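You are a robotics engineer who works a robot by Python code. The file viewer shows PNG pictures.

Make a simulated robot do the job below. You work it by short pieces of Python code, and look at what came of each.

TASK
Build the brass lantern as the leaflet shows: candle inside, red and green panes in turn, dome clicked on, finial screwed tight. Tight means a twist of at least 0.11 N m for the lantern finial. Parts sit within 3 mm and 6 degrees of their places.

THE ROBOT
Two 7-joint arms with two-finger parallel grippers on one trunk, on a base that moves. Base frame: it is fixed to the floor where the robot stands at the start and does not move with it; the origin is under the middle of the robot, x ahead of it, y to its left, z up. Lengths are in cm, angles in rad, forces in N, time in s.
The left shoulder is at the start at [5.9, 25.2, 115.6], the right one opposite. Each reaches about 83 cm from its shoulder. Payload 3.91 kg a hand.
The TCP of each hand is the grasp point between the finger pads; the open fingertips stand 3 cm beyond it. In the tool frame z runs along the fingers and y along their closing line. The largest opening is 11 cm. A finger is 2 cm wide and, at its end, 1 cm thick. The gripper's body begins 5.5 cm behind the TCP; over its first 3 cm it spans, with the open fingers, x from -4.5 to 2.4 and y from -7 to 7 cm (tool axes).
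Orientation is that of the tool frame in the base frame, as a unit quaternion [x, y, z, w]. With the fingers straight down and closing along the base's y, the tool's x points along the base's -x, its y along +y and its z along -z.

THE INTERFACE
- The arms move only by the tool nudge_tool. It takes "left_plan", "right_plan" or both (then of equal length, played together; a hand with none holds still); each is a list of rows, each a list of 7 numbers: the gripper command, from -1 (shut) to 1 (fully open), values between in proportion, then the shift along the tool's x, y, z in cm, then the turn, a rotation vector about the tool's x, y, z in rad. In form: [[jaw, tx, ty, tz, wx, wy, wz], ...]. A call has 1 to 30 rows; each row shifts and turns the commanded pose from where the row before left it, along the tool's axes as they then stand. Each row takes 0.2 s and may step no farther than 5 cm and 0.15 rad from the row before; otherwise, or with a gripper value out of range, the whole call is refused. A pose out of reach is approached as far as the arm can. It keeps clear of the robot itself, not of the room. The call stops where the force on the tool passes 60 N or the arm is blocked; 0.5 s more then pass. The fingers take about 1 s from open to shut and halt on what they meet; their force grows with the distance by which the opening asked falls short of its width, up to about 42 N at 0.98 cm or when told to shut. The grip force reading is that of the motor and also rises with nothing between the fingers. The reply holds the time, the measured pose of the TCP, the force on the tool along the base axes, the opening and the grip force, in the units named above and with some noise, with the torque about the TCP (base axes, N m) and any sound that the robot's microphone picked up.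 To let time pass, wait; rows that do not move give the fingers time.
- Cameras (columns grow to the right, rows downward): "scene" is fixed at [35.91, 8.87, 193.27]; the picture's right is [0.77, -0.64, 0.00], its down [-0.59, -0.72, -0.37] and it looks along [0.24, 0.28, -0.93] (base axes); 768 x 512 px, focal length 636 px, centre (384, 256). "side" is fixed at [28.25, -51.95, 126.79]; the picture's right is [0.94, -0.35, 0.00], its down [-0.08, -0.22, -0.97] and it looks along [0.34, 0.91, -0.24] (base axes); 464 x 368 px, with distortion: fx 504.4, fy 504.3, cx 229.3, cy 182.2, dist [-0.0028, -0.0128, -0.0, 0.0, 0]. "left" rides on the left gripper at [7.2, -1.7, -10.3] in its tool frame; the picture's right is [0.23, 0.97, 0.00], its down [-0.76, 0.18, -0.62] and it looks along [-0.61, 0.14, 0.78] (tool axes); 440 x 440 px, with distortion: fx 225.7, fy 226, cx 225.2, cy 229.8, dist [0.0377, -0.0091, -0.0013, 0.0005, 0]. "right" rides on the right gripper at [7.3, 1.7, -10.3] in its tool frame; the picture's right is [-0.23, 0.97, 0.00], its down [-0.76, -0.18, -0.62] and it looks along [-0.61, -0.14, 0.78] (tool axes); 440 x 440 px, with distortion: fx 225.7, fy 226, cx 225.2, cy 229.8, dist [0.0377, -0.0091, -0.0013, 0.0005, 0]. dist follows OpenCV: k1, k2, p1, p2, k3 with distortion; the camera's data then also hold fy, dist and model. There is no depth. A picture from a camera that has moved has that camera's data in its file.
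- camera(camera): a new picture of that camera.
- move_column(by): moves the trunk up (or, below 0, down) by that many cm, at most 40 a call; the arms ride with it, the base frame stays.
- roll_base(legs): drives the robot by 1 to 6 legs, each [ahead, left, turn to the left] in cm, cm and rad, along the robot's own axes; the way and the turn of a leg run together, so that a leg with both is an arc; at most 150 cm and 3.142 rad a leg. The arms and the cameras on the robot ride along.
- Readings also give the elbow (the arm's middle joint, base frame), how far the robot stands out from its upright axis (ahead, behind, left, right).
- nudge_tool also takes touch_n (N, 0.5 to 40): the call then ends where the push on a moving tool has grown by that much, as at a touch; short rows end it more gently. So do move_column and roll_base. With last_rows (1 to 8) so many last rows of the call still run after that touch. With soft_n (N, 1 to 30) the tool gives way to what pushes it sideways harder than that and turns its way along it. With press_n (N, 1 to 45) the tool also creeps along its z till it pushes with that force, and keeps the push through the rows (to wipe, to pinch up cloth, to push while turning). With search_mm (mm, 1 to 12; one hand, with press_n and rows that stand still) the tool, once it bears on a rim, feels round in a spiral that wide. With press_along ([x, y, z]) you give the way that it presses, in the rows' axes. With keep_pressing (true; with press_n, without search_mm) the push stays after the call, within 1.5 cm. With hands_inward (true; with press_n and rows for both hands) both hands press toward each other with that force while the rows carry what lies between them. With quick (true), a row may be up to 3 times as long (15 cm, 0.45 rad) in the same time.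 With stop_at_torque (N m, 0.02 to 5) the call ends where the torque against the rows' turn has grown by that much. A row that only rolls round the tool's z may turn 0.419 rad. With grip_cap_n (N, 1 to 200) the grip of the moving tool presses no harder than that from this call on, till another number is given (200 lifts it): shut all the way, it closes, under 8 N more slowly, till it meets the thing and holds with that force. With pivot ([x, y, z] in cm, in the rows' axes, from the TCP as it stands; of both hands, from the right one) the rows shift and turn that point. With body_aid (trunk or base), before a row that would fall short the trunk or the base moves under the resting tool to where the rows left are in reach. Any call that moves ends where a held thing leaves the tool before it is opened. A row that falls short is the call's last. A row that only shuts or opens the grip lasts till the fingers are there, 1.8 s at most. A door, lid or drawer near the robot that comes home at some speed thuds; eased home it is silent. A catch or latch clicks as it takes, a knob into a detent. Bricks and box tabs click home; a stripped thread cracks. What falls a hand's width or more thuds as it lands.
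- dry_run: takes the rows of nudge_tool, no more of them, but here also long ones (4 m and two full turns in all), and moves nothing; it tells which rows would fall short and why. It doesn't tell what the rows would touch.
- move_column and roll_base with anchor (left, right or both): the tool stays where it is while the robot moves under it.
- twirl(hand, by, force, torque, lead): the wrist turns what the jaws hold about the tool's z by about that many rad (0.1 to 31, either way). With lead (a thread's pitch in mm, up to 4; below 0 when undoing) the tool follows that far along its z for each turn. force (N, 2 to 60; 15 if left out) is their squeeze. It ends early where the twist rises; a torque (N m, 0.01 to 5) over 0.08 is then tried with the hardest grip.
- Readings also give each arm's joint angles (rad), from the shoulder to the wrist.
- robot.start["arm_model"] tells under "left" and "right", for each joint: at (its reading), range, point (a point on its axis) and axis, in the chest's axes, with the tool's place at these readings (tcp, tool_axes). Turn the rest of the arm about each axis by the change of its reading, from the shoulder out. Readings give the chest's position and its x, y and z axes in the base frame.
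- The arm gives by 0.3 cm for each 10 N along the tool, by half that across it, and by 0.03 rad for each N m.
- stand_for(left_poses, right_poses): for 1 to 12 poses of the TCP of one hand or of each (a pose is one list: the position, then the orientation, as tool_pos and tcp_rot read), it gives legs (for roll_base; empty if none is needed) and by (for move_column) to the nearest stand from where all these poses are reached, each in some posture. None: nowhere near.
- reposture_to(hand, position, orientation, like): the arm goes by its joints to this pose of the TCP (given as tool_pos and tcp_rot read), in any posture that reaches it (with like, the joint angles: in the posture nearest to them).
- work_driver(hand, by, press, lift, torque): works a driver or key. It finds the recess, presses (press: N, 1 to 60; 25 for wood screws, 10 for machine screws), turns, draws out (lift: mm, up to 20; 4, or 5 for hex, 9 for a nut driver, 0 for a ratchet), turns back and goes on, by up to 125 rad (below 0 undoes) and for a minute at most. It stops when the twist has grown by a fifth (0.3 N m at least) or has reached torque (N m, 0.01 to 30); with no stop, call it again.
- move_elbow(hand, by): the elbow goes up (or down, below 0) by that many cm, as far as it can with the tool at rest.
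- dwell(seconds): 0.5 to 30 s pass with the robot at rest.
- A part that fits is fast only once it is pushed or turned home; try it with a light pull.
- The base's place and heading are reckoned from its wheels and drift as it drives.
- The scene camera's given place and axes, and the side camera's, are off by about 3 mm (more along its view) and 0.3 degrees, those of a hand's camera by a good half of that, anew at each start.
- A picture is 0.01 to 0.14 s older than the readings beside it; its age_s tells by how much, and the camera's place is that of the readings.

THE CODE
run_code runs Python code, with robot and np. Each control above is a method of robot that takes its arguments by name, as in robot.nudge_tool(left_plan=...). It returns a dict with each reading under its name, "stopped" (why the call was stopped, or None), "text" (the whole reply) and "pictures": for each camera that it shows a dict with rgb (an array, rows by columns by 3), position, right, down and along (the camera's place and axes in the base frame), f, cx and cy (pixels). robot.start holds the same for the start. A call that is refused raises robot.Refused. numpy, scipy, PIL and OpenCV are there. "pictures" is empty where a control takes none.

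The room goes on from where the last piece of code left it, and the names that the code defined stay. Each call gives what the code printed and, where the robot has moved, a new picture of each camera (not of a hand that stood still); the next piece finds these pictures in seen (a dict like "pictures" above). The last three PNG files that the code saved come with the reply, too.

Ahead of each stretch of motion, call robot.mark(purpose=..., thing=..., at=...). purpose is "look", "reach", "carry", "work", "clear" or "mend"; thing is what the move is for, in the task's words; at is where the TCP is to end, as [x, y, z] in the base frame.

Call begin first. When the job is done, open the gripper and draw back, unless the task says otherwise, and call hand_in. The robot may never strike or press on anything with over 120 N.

Request:
begin()

```text
The code runs in /workdir/runs/start0.
t: 0.0
left_tool_pos: [33.31, 39.12, 119.99]
left_tcp_rot: [-0.001, 1.0, 0.0, 0.0]
left_contact_force: [-0.2, -0.5, -0.9]
left_wrist_torque: [0.01, 0.02, -0.04]
left_opening: 11.01
left_grip_force: 0.1
left_joint angles: [0.522, 2.054, 0.389, 2.042, 2.227, -1.731, 0.604]
left_elbow: [7.13, 53.79, 132.5]
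right_tool_pos: [43.15, 2.2, 122.83]
right_tcp_rot: [0.0, 1.0, 0.0, 0.0]
right_contact_force: [-0.3, 0.0, 0.1]
right_wrist_torque: [-0.01, 0.02, -0.02]
right_opening: 11.0
right_grip_force: 0.1
right_joint angles: [2.487, 0.11, -1.388, 1.386, -1.124, 1.868, -1.752]
right_elbow: [35.21, -25.59, 131.67]
trunk travel left (down, up): [-41.8, 9.6]
robot x, y, heading: [0.2, 0.09, -0.003]
stands out: [47.6, 28.3, 62.2, 32.6]
chest position: [4.11, 0.04, 116.41]
chest axes: [[0.9073, 0.0, -0.4205], [0.0, 1.0, 0.0], [0.4205, 0.0, 0.9073]]
at 0 s; pictures: scene, right, left, side
```

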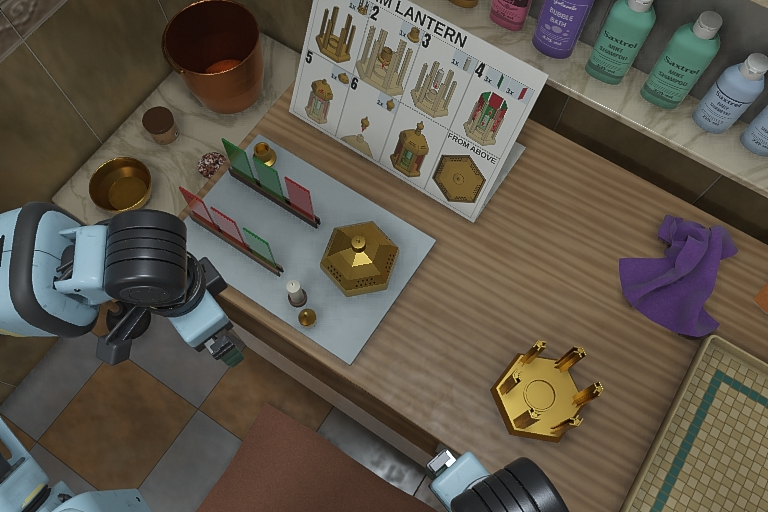

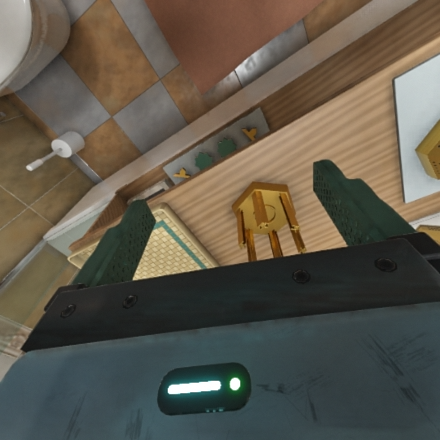

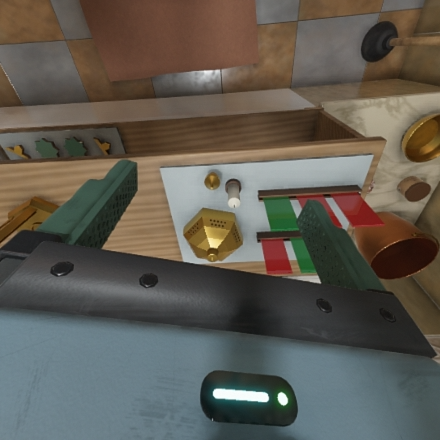

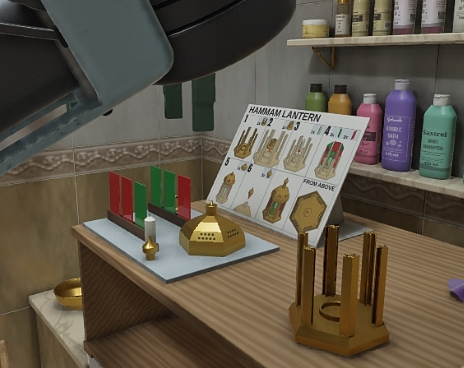

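```python
from PIL import Image
import cv2, os
print(robot.start.keys())
P=robot.start['pictures']
for k,v in P.items():
    print(k,{a:(b if a!='rgb' else b.shape) for a,b in v.items()})
def crop(img,box,s,name):
    im=Image.fromarray(img).crop(box); im=im.resize((int(im.width*s),int(im.height*s)),Image.LANCZOS); im.save(name)
crop(P['scene']['rgb'],(280,0,560,230),4.5,'a.png')
crop(P['scene']['rgb'],(160,110,450,370),4,'b.png')
crop(P['side']['rgb'],(200,90,370,260),6,'c.png')
print(robot.start['arm_model'])
```

```text
dict_keys(['stopped', 'text', 't', 'left_tool_pos', 'left_tcp_rot', 'left_contact_force', 'left_wrist_torque', 'left_opening', 'left_grip_force', 'left_joint angles', 'left_elbow', 'right_tool_pos', 'right_tcp_rot', 'right_contact_force', 'right_wrist_torque', 'right_opening', 'right_grip_force', 'right_joint angles', 'right_elbow', 'trunk travel left (down, up)', 'robot x, y, heading', 'stands out', 'chest position', 'chest axes', 'pictures', 'arm_model'])
scene {'position': array([ 35.91,   8.87, 193.27]), 'right': array([ 0.7697, -0.6384,  0.    ]), 'down': array([-0.5936, -0.7156, -0.3682]), 'along': array([ 0.2351,  0.2834, -0.9297]), 'f': 635.5, 'cx': 384.0, 'cy': 256.0, 'age_s': 0.066, 'rgb': (512, 768, 3)}
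right {'position': array([ 35.98,   3.82, 133.26]), 'right': array([0.227 , 0.9739, 0.0018]), 'down': array([ 0.7617, -0.1786,  0.6229]), 'along': array([ 0.607 , -0.14  , -0.7823]), 'f': 225.7, 'cx': 225.2, 'cy': 229.8, 'fy': 226.0, 'dist': array([ 0.0377, -0.0091, -0.0013,  0.0005,  0.    ]), 'model': 'radial', 'age_s': 0.03, 'rgb': (440, 440, 3)}
left {'position': array([ 26.08,  37.43, 130.23]), 'right': array([-2.271e-01,  9.738e-01, -7.000e-04]), 'down': array([0.7608, 0.1779, 0.6241]), 'along': array([ 0.608 ,  0.1413, -0.7814]), 'f': 225.7, 'cx': 225.2, 'cy': 229.8, 'fy': 226.0, 'dist': array([ 0.0377, -0.0091, -0.0013,  0.0005,  0.    ]), 'model': 'radial', 'age_s': 0.032, 'rgb': (440, 440, 3)}
side {'position': array([ 28.25, -51.95, 126.79]), 'right': array([ 0.9377, -0.3473,  0.    ]), 'down': array([-0.0833, -0.2248, -0.9708]), 'along': array([ 0.3372,  0.9104, -0.2397]), 'f': 504.4, 'cx': 229.3, 'cy': 182.2, 'fy': 504.3, 'dist': array([-0.0028, -0.0128, -0.    ,  0.    ,  0.    ]), 'model': 'radial', 'age_s': 0.09, 'rgb': (368, 464, 3)}
{'left': {'at': [0.52098, 2.05478, 0.38991, 2.04273, 2.22634, -1.73102, 0.60319], 'range': [[-1.15192, 2.96706], [-0.40143, 2.56563], [-2.56563, 2.56563], [0.03491, 2.51327], [-2.86234, 2.86234], [-2.00713, 2.00713], [-3.00197, 3.00197]], 'point': [[2.0, 18.2, 0.0], [2.0, 25.2, 0.0], [-0.31, 34.04, 4.03], [-3.8, 54.13, 15.69], [3.04, 50.75, 22.57], [17.05, 39.05, 32.74], [19.36, 39.05, 27.75]], 'axis': [[0.0, -1.0, 0.0], [0.8673, 0.0, 0.4978], [0.2316, -0.8852, -0.4035], [0.7372, 0.4303, -0.5209], [-0.6706, 0.5599, -0.4866], [-0.5145, -0.8236, -0.2385], [-0.4205, 0.0, 0.9073]], 'slides': [False, False, False, False, False, False, False], 'tcp': [25.03, 39.05, 15.5], 'tool_axes': [[-0.9073, -0.0001, -0.4205], [-0.0001, 1.0, 0.0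], [0.4205, 0.0, -0.9073]]}, 'right': {'at': [2.48675, 0.10943, -1.38754, 1.38632, -1.12382, 1.86715, -1.75214], 'range': [[-1.15192, 2.96706], [-0.40143, 2.56563], [-2.56563, 2.56563], [0.03491, 2.51327], [-2.86234, 2.86234], [-2.00713, 2.00713], [-3.00197, 3.00197]], 'point': [[2.0, -18.2, 0.0], [2.0, -25.2, 0.0], [8.05, -26.29, 7.87], [21.91, -25.9, 26.82], [24.07, -17.52, 32.36], [24.77, 2.13, 39.41], [27.08, 2.13, 34.42]], 'axis': [[0.0, -1.0, 0.0], [0.7931, 0.0, -0.6091], [0.6054, -0.1093, 0.7883], [-0.7919, -0.1811, 0.5831], [0.0334, 0.9407, 0.3375], [-0.8921, 0.1803, -0.4144], [0.4213, 0.0, -0.9069]], 'slides': [False, False, False, False, False, False, False], 'tcp': [32.77, 2.13, 22.18], 'tool_axes': [[-0.9069, 0.0, -0.4213], [0.0001, 1.0, 0.0], [0.4213, 0.0, -0.9069]]}}
at 0 s; pictures: a.png, b.png, c.png
```

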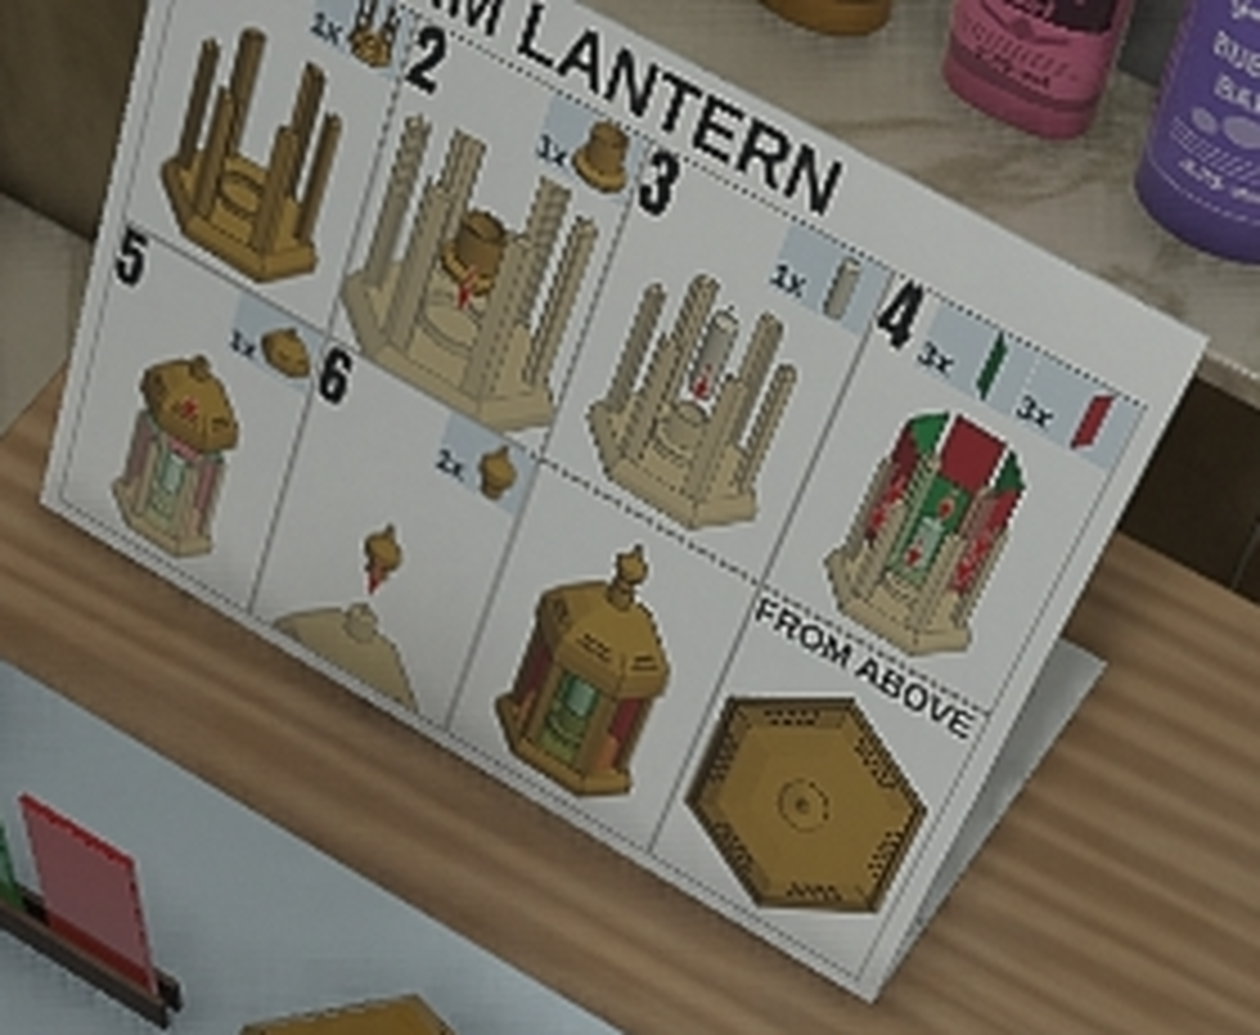

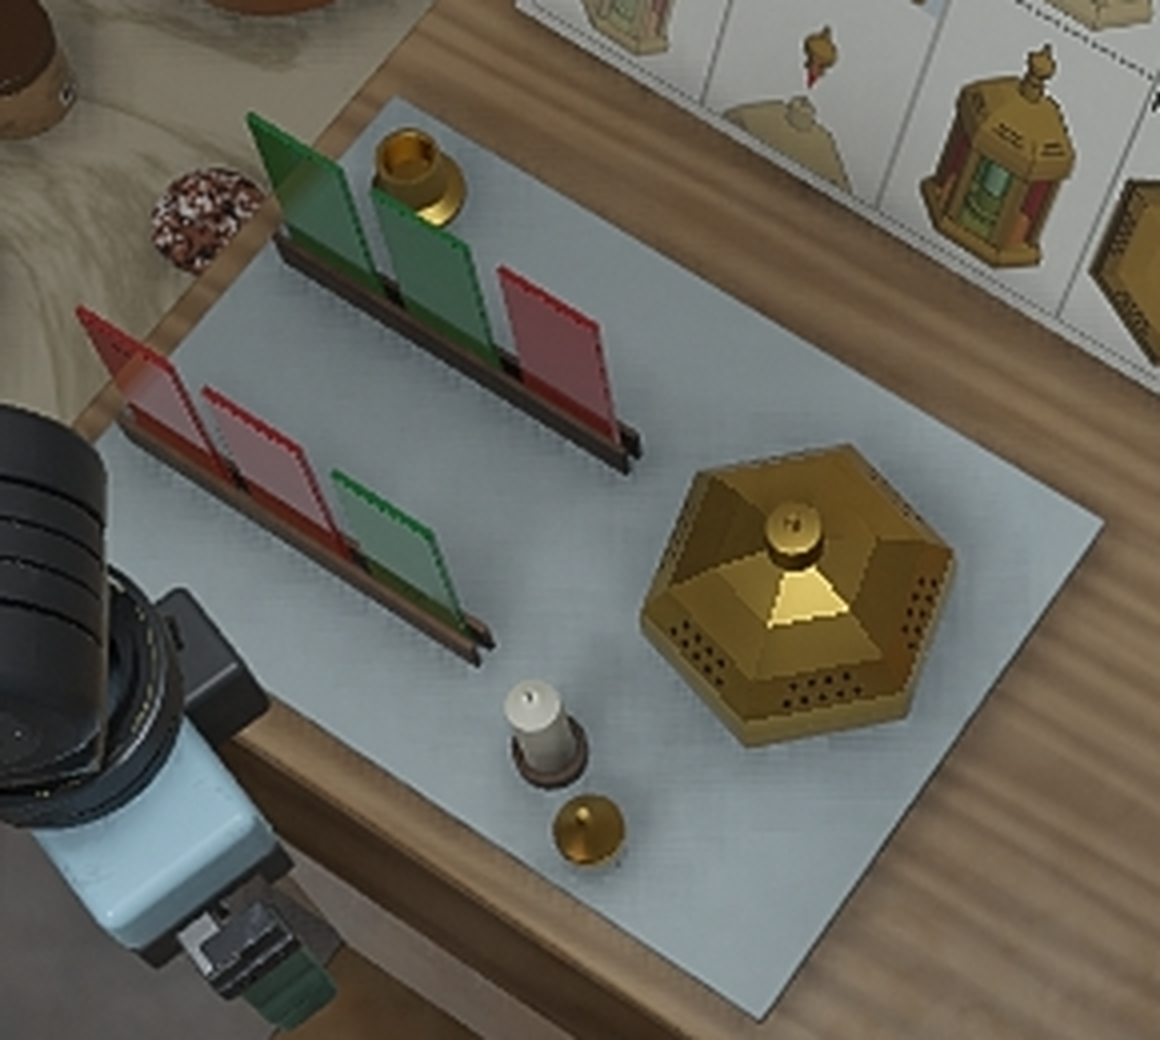

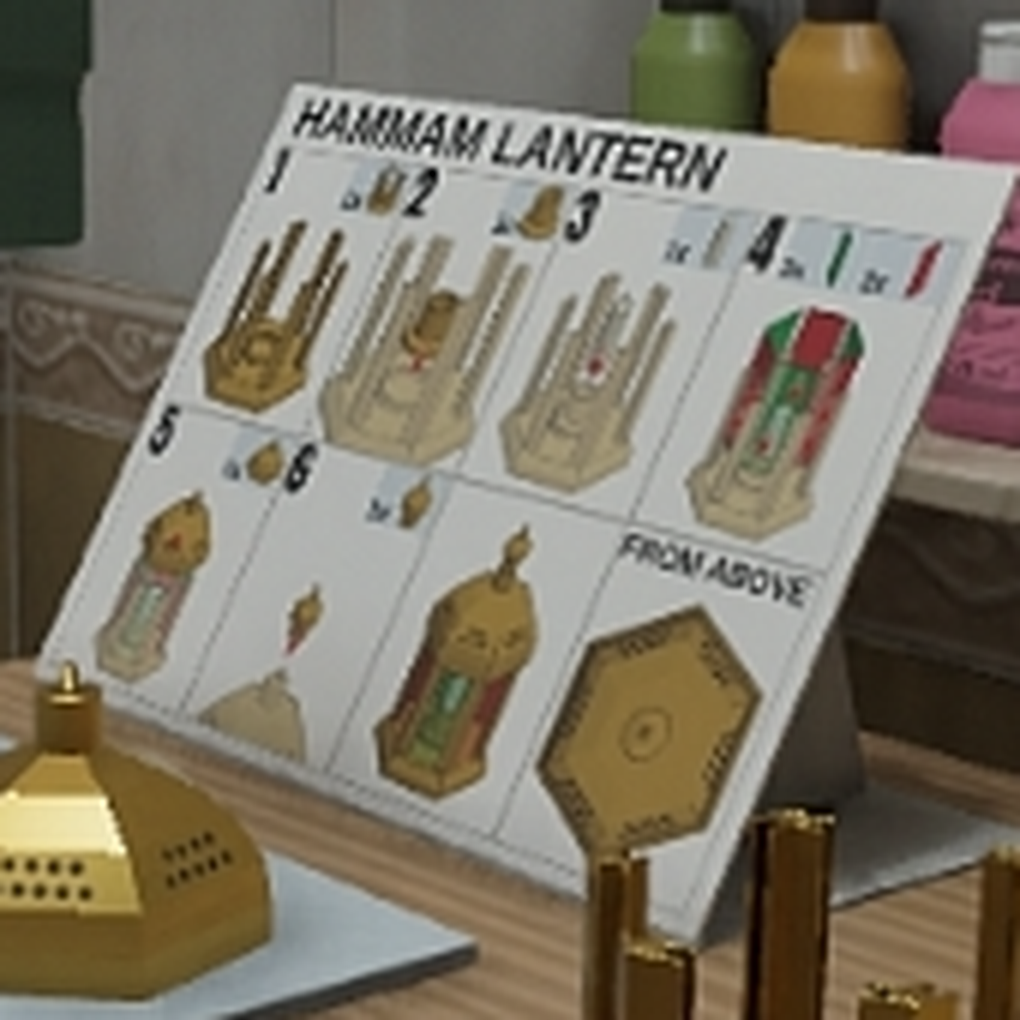

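```python
def avg(cam,n=8):
    ims=[]
    for i in range(n):
        r=robot.camera(camera=cam); p=r['pictures'][cam]; ims.append(p['rgb'].astype(np.float32))
    p=dict(p); p['rgb']=np.clip(np.mean(ims,0)+.5,0,255).astype(np.uint8); return p
S=avg('scene');D=avg('side');L0=avg('left',4);R0=avg('right',4)
from PIL import ImageDraw
def view(p,box,s,name,pts=None,grid=10,gamma=1.0,lines=None):
    img=p['rgb'] if isinstance(p,dict) else p
    if gamma!=1: img=(255*(img/255.)**gamma).astype(np.uint8)
    im=Image.fromarray(img).crop(box); im=im.resize((int(im.width*s),int(im.height*s)),Image.BICUBIC)
    d=ImageDraw.Draw(im)
    T=lambda q:((q[0]+.5-box[0])*s,(q[1]+.5-box[1])*s)
    if grid:
        for x in range((box[0]//grid+1)*grid,box[2],grid):
            X=(x+.5-box[0])*s; d.line([(X,0),(X,8)],fill=(255,255,0)); d.text((X+2,8),str(x),fill=(255,255,0))
        for y in range((box[1]//grid+1)*grid,box[3],grid):
            Y=(y+.5-box[1])*s; d.line([(0,Y),(8,Y)],fill=(255,255,0)); d.text((10,Y-5),str(y),fill=(255,255,0))
    if lines is not None:
        for l in lines:
            d.line([T(q) for q in l],fill=(0,255,255),width=1)
    if pts is not None:
        for q in pts:
            X,Y=T(q); d.line([(X-4,Y),(X+4,Y)],fill=(255,0,255)); d.line([(X,Y-4),(X,Y+4)],fill=(255,0,255))
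    im.save(name)
view(S,(480,330,620,450),8,'a.png',gamma=.8)
view(D,(275,215,405,365),7,'b.png',gamma=.7)
view(D,(90,155,290,290),6,'c.png',gamma=.8)
print(robot.camera(camera='side')['text'])
```

```text
taken
at 0 s; pictures: a.png, b.png, c.png
```

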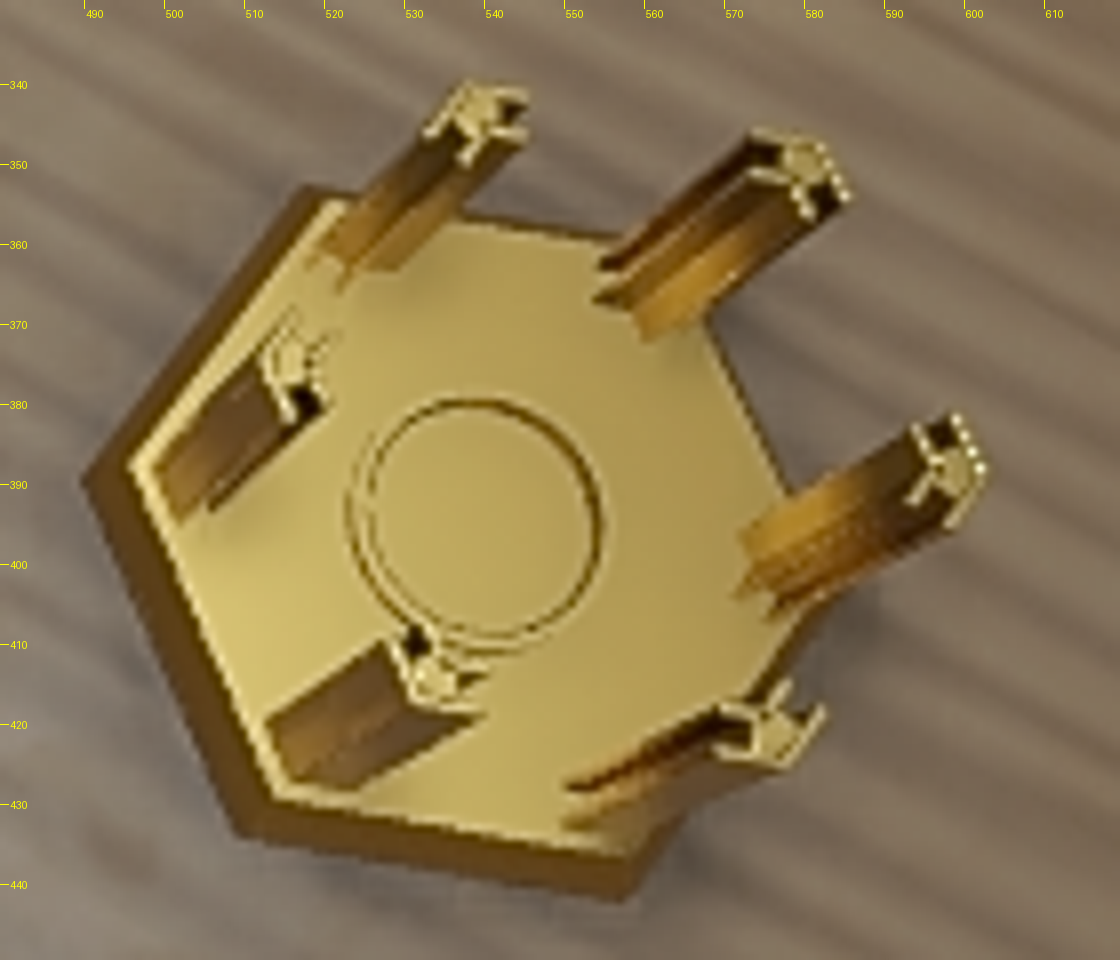

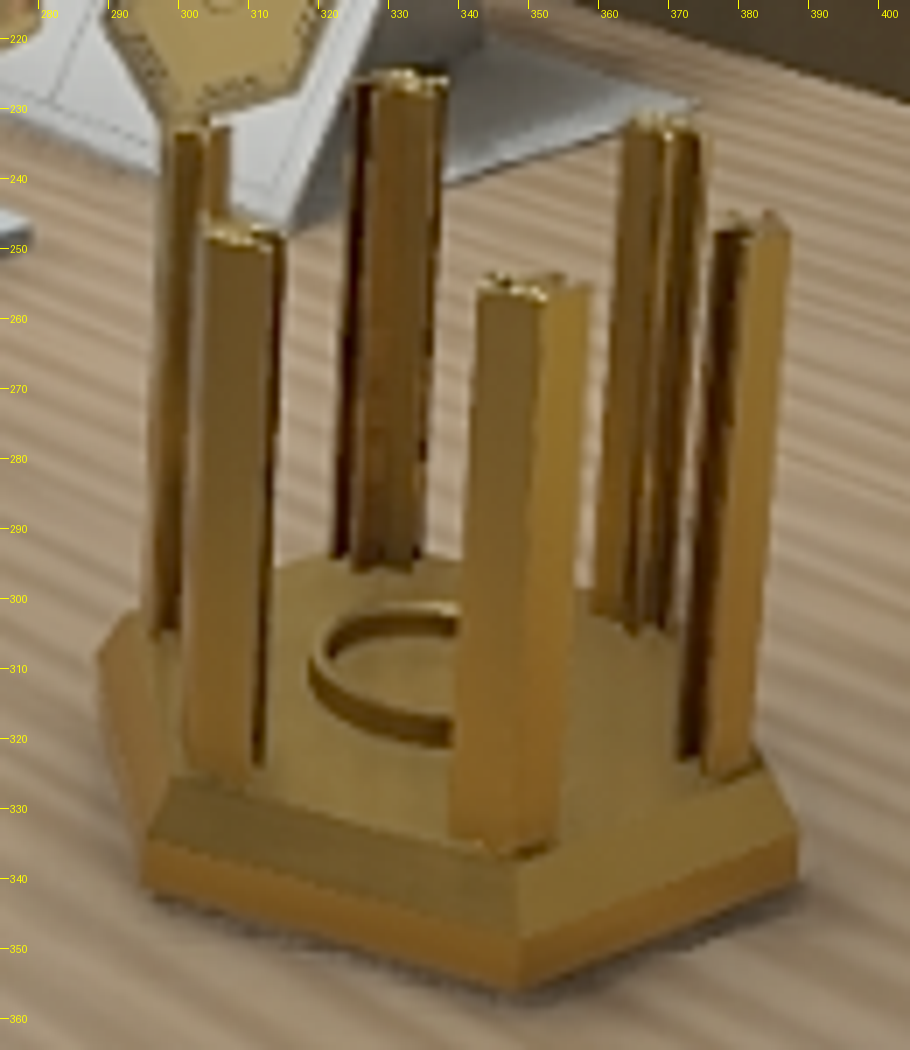

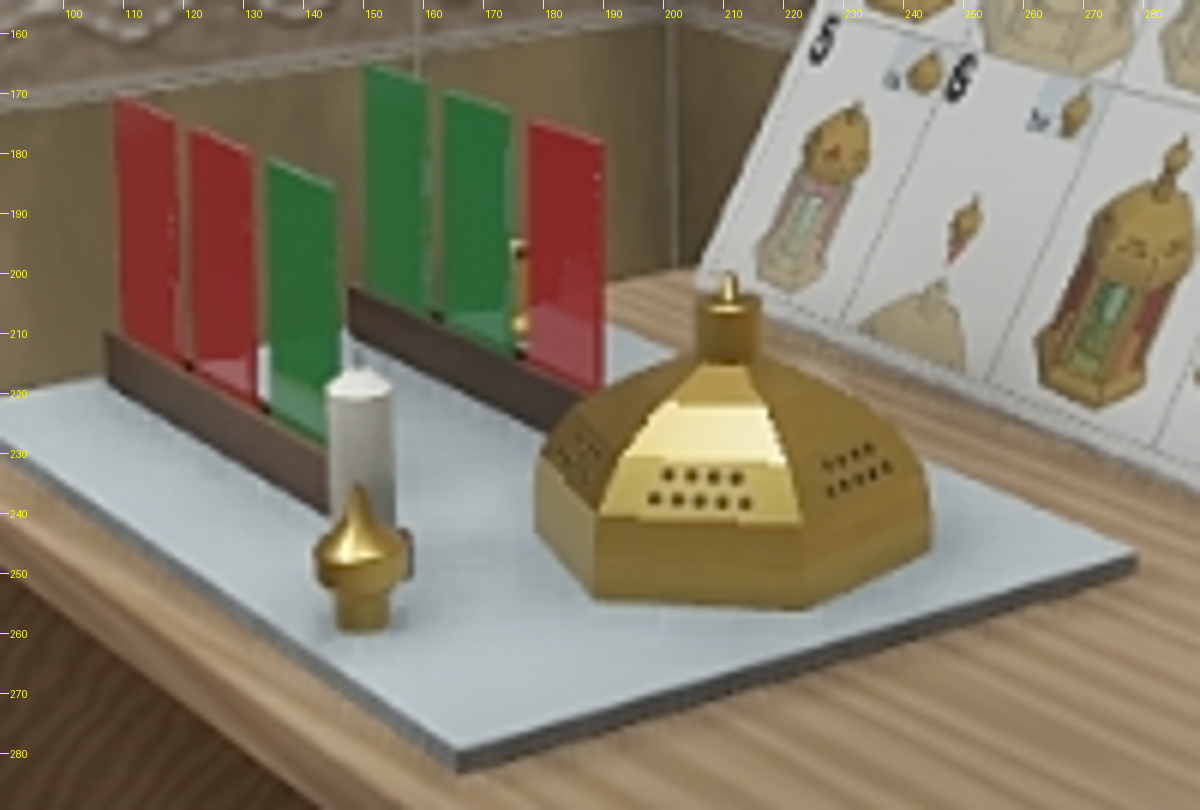

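```python
from scipy.spatial.transform import Rotation as Rot, Slerp
from scipy.optimize import least_squares
np.set_printoptions(precision=3,suppress=True,linewidth=160)
def KD(p):
    off=0.5 if 'dist' not in p else 0.0
    K=np.array([[p['f'],0,p['cx']-off],[0,p.get('fy',p['f']),p['cy']-off],[0,0,1.]])
    return K,np.array(p.get('dist',np.zeros(5)),float)
def RM(p):
    M=np.array([p['right'],p['down'],p['along']],float); u,s,v=np.linalg.svd(M); return u@v
def proj(p,X):
    X=np.atleast_2d(np.array(X,float)); K,d=KD(p); c=(X-p['position'])@RM(p).T
    x=c[:,0]/c[:,2];y=c[:,1]/c[:,2];r2=x*x+y*y
    k=1+d[0]*r2+d[1]*r2**2+d[4]*r2**3
    xd=x*k+2*d[2]*x*y+d[3]*(r2+2*x*x); yd=y*k+d[2]*(r2+2*y*y)+2*d[3]*x*y
    return np.c_[K[0,0]*xd+K[0,2],K[1,1]*yd+K[1,2]]
def ray(p,uv):
    K,d=KD(p); n=cv2.undistortPointsIter(np.array([[uv]],float),K,d,None,None,(3,50,1e-9))[0,0]
    v=np.array([n[0],n[1],1.])@RM(p); return v/np.linalg.norm(v)
def onz(p,uv,z):
    v=ray(p,uv); return p['position']+v*(z-p['position'][2])/v[2]
def tri(*obs):
    A=np.zeros((3,3));b=np.zeros(3)
    for p,uv in obs:
        v=ray(p,uv);M=np.eye(3)-np.outer(v,v);A+=M;b+=M@p['position']
    X=np.linalg.solve(A,b)
    return X,[ (proj(p,X)[0]-uv).round(1) for p,uv in obs]
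for n,a,b in [('matSE',(350.3,364.5),(166,279.5)),('matNE',(435.5,240),(279,246.5)),('stud',(357.7,240),(211,200)),('candle',(293,285.5),(149.3,218.5)),('finial',(305,312),(149,235)),
 ('p1',(539,343),(302,232.5)),('p2',(580,349.5),(332,225.5)),('p3',(599,388),(369,232)),('p4',(576.5,421.7),(382,246.5)),('p5',(533.7,414.5),(350.5,255.5)),('p6',(515.5,374.5),(308.5,248)),
 ('r1a',(179.5,186.7),(109,170.5)),('g1b',(267,241.5),(145,184.5)),('g2a',(222,138),(150.3,164.8)),('r2b',(309,191),(190,178.3))]:
    print(n,*tri((S,a),(D,b)))
view(S,(170,125,330,285),7,'a.png',gamma=.8)
view(S,(275,210,410,340),8,'b.png',gamma=.8)
view(L0,(150,140,400,290),5,'c.png',gamma=.8)
```

```text
matSE [46.041 29.237 88.727] [array([ 1.8, -1. ]), array([-1.9,  0.2])]
matNE [71.813 37.014 88.608] [array([ 2. , -0.8]), array([-1.8,  0.4])]
stud [58.779 42.403 98.52 ] [array([ 2.3, -1.1]), array([-2. ,  0.3])]
candle [46.32  43.959 95.517] [array([ 2., -1.]), array([-1.8,  0.2])]
finial [45.311 39.743 93.577] [array([ 2. , -1.1]), array([-1.9,  0.2])]
p1 [ 65.996  12.28  101.287] [array([-13. ,   4.7]), array([12.7, -3.5])]
p2 [ 68.806   7.988 103.591] [array([-15.5,   4.8]), array([14.9, -4.6])]
p3 [ 68.575   1.749 104.083] [array([-2.5,  0.6]), array([ 2.5, -0.7])]
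p4 [ 65.621  -0.941 102.768] [array([16.5, -2.8]), array([-17.9,   3.7])]
p5 [ 63.029   3.217 100.279] [array([20.3, -4.4]), array([-21.9,   3.8])]
p6 [63.212 10.219 99.189] [array([ 3.9, -1.2]), array([-3.9,  0.8])]
r1a [ 41.705  67.621 100.796] [array([ 2. , -1.1]), array([-1.6,  0.1])]
g1b [ 46.975  50.515 100.934] [array([ 1.9, -1. ]), array([-1.6,  0.1])]
g2a [ 52.286  70.877 100.743] [array([ 1.9, -0.9]), array([-1.4,  0.1])]
r2b [ 57.571  53.488 100.705] [array([ 2.2, -1. ]), array([-1.7,  0.2])]
at 0 s; pictures: a.png, b.png, c.png
```

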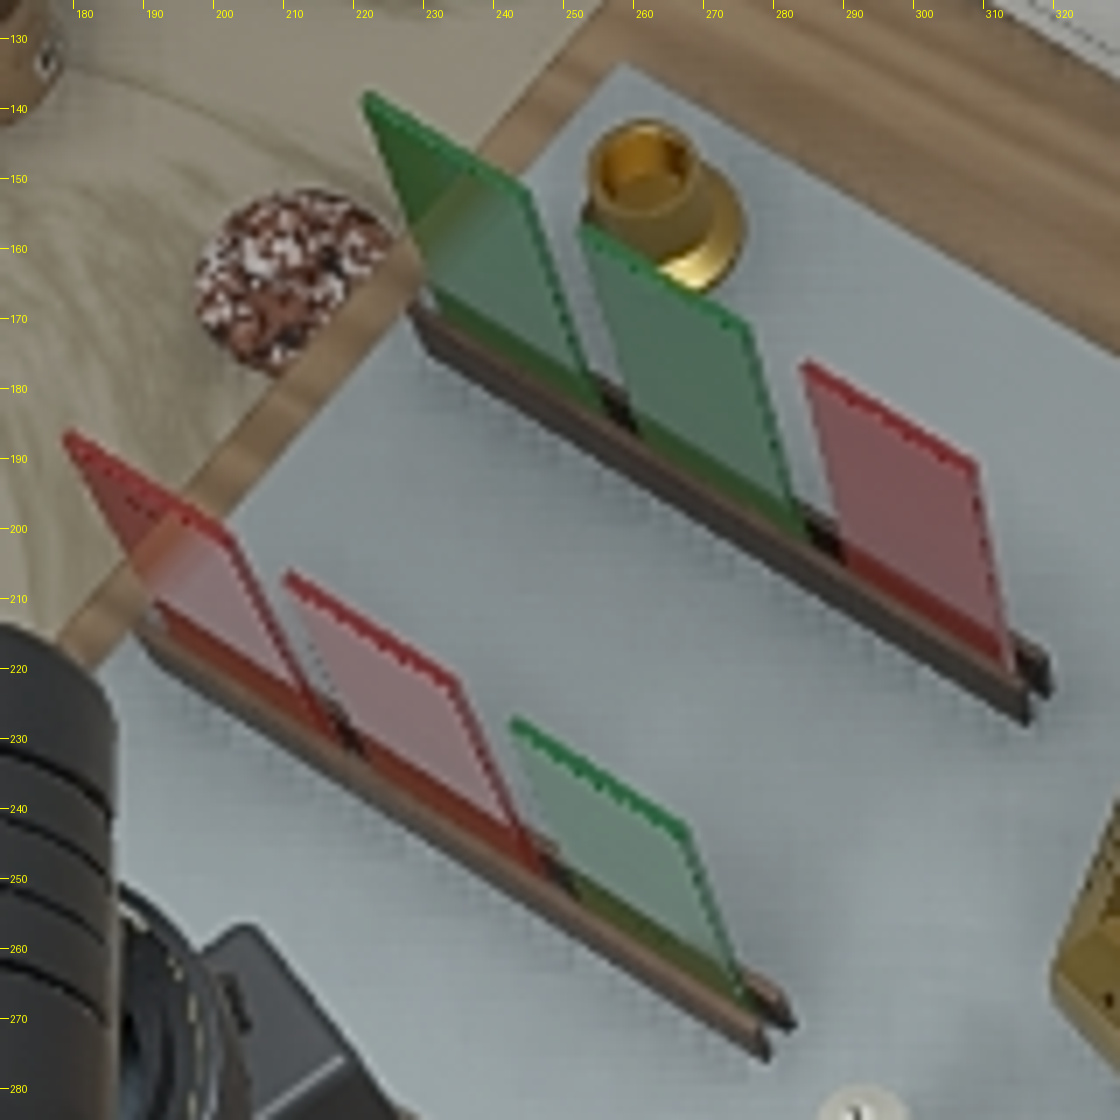

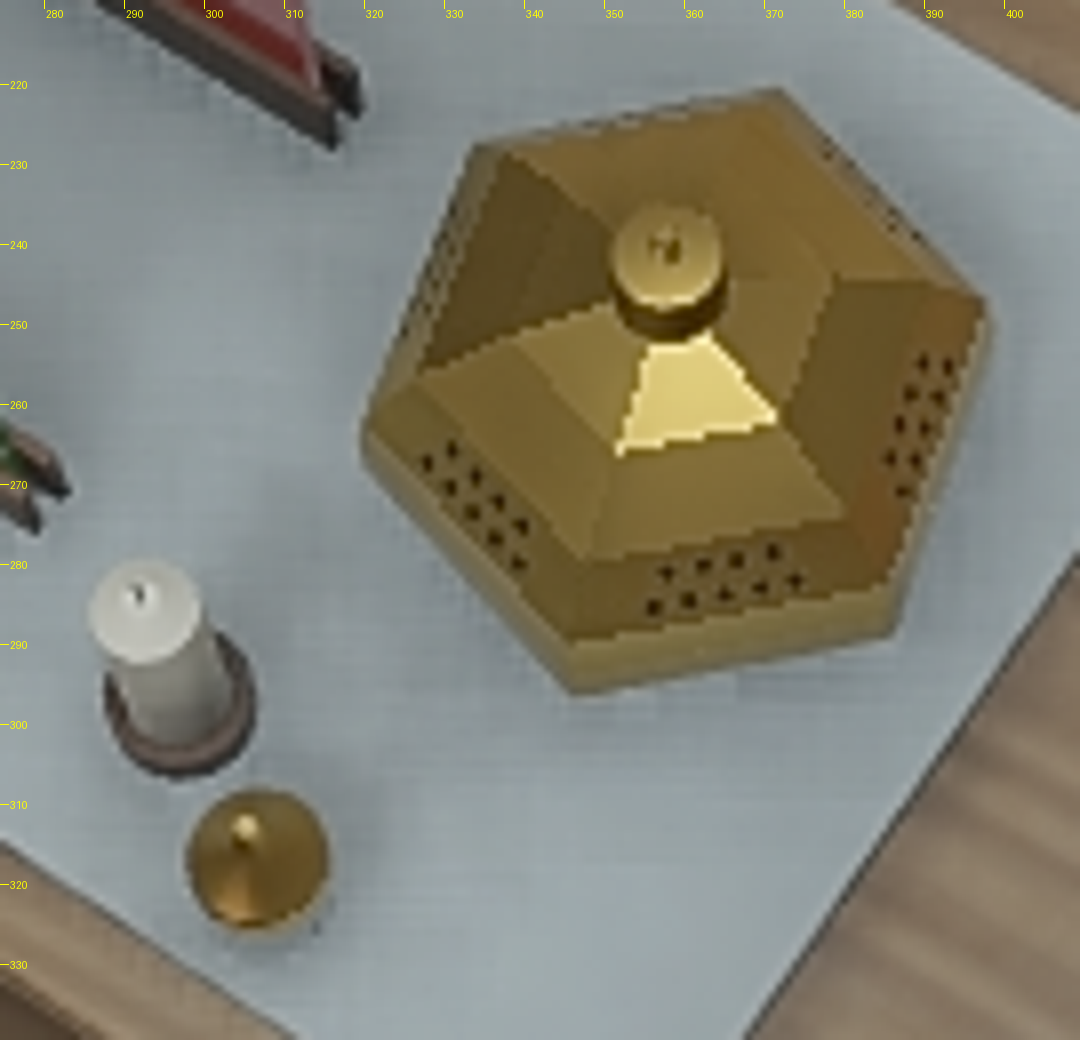

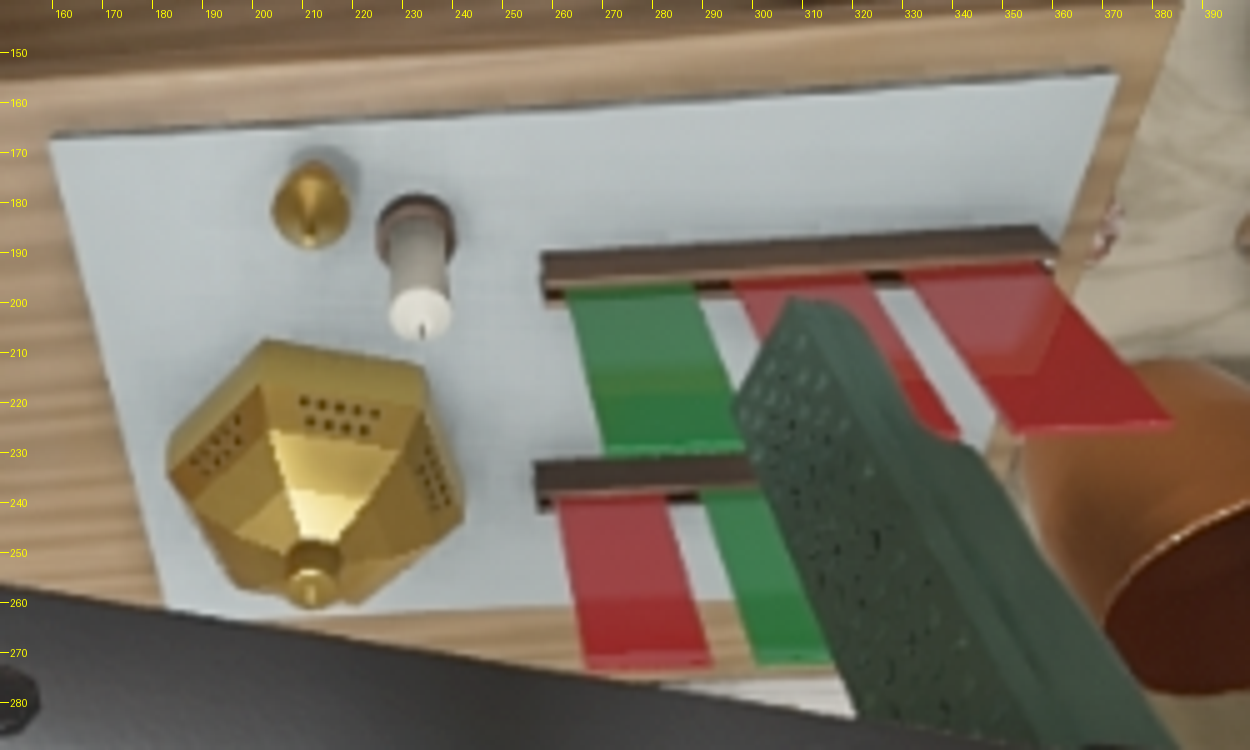

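```python
ps=[(539,343),(580,349.5),(599,388),(576.5,421.7),(533.7,414.5),(515.5,374.5)]
pd=[(332,225.5),(369,232),(382.5,246.5),(350.5,255.5),(308.5,248),(302,232.5)]
PT=[]
for a,b in zip(ps,pd):
    X,e=tri((S,a),(D,b));PT.append(X);print(X,e)
PT=np.array(PT);c=PT.mean(0);print(c,np.linalg.norm(PT-c,axis=1),np.degrees(np.arctan2(*(PT-c)[:,1::-1].T)))
print('base corner',*tri((S,(509,434)),(D,(294.5,341))),*tri((S,(557.5,442.5)),(D,(348,356))))
print('base top corner',*tri((S,(513.5,429.3)),(D,(299,325))),*tri((S,(558,436.5)),(D,(349,338))))
print('cup top',onz(S,(261.5,148.3),93), onz(S,(265.5,157),88.9))
view(R0,(215,160,325,270),9,'a.png',gamma=.8)
view(L0,(0,0,440,300),2.7,'b.png',grid=20)
view(S,(150,280,480,512),3.5,'c.png',grid=20,gamma=.7)
def Rz(a): return Rot.from_euler('z',a)
R_down=Rot.from_quat([0,1,0,0])
def ori(yaw_deg): return Rz(np.radians(yaw_deg))*R_down
def pose(p,yaw): return list(map(float,p))+list(map(float,ori(yaw).as_quat()))
print(robot.stand_for(left_poses=[pose([62,70,95],17),pose([66,5,97],0),pose([66,5,120],0),pose([71,5,120],-73),pose([53,68,101],-73),pose([43,65,101],-73),pose([45,40,93],0)]))
```

```text
[ 68.107  11.403 101.8  ] [array([ 2.2, -0.6]), array([-2.2,  0.5])]
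[ 71.86    6.952 101.807] [array([ 1.1, -0.2]), array([-1. ,  0.3])]
[ 69.936   1.285 101.83 ] [array([ 1.5, -0.3]), array([-1.6,  0.4])]
[ 64.059   0.068 101.825] [array([ 1.5, -0.4]), array([-1.6,  0.4])]
[ 60.275   4.569 101.709] [array([ 2.2, -0.7]), array([-2.4,  0.5])]
[ 62.28   10.26  101.768] [array([ 2.6, -0.8]), array([-2.6,  0.6])]
[ 66.086   5.756 101.79 ] [5.997 5.896 5.9   6.038 5.932 5.897] [  70.306   11.702  -49.267 -109.619 -168.454  130.202]
base corner [58.577  4.333 88.156] [array([ 1.5, -0.6]), array([-1.8,  0.3])] [63.542 -1.537 88.23 ] [array([ 1.3, -0.4]), array([-1.5,  0.3])]
base top corner [59.196  4.467 90.436] [array([ 2. , -0.7]), array([-2.3,  0.4])] [63.837 -0.811 90.396] [array([ 2.3, -0.6]), array([-2.8,  0.5])]
cup top [57.573 69.737 93.   ] [57.936 70.208 88.9  ]
{'stopped': None, 'text': 'legs: [[15.0, 7.5, 0.0], [0.0, 0.0, -1.047]]\nby: 0.0', 'legs': [[15.0, 7.5, 0.0], [0.0, 0.0, -1.047]], 'by': 0.0, 'pictures': {}}
at 0 s; pictures: scene, side, a.png, b.png, c.png
```

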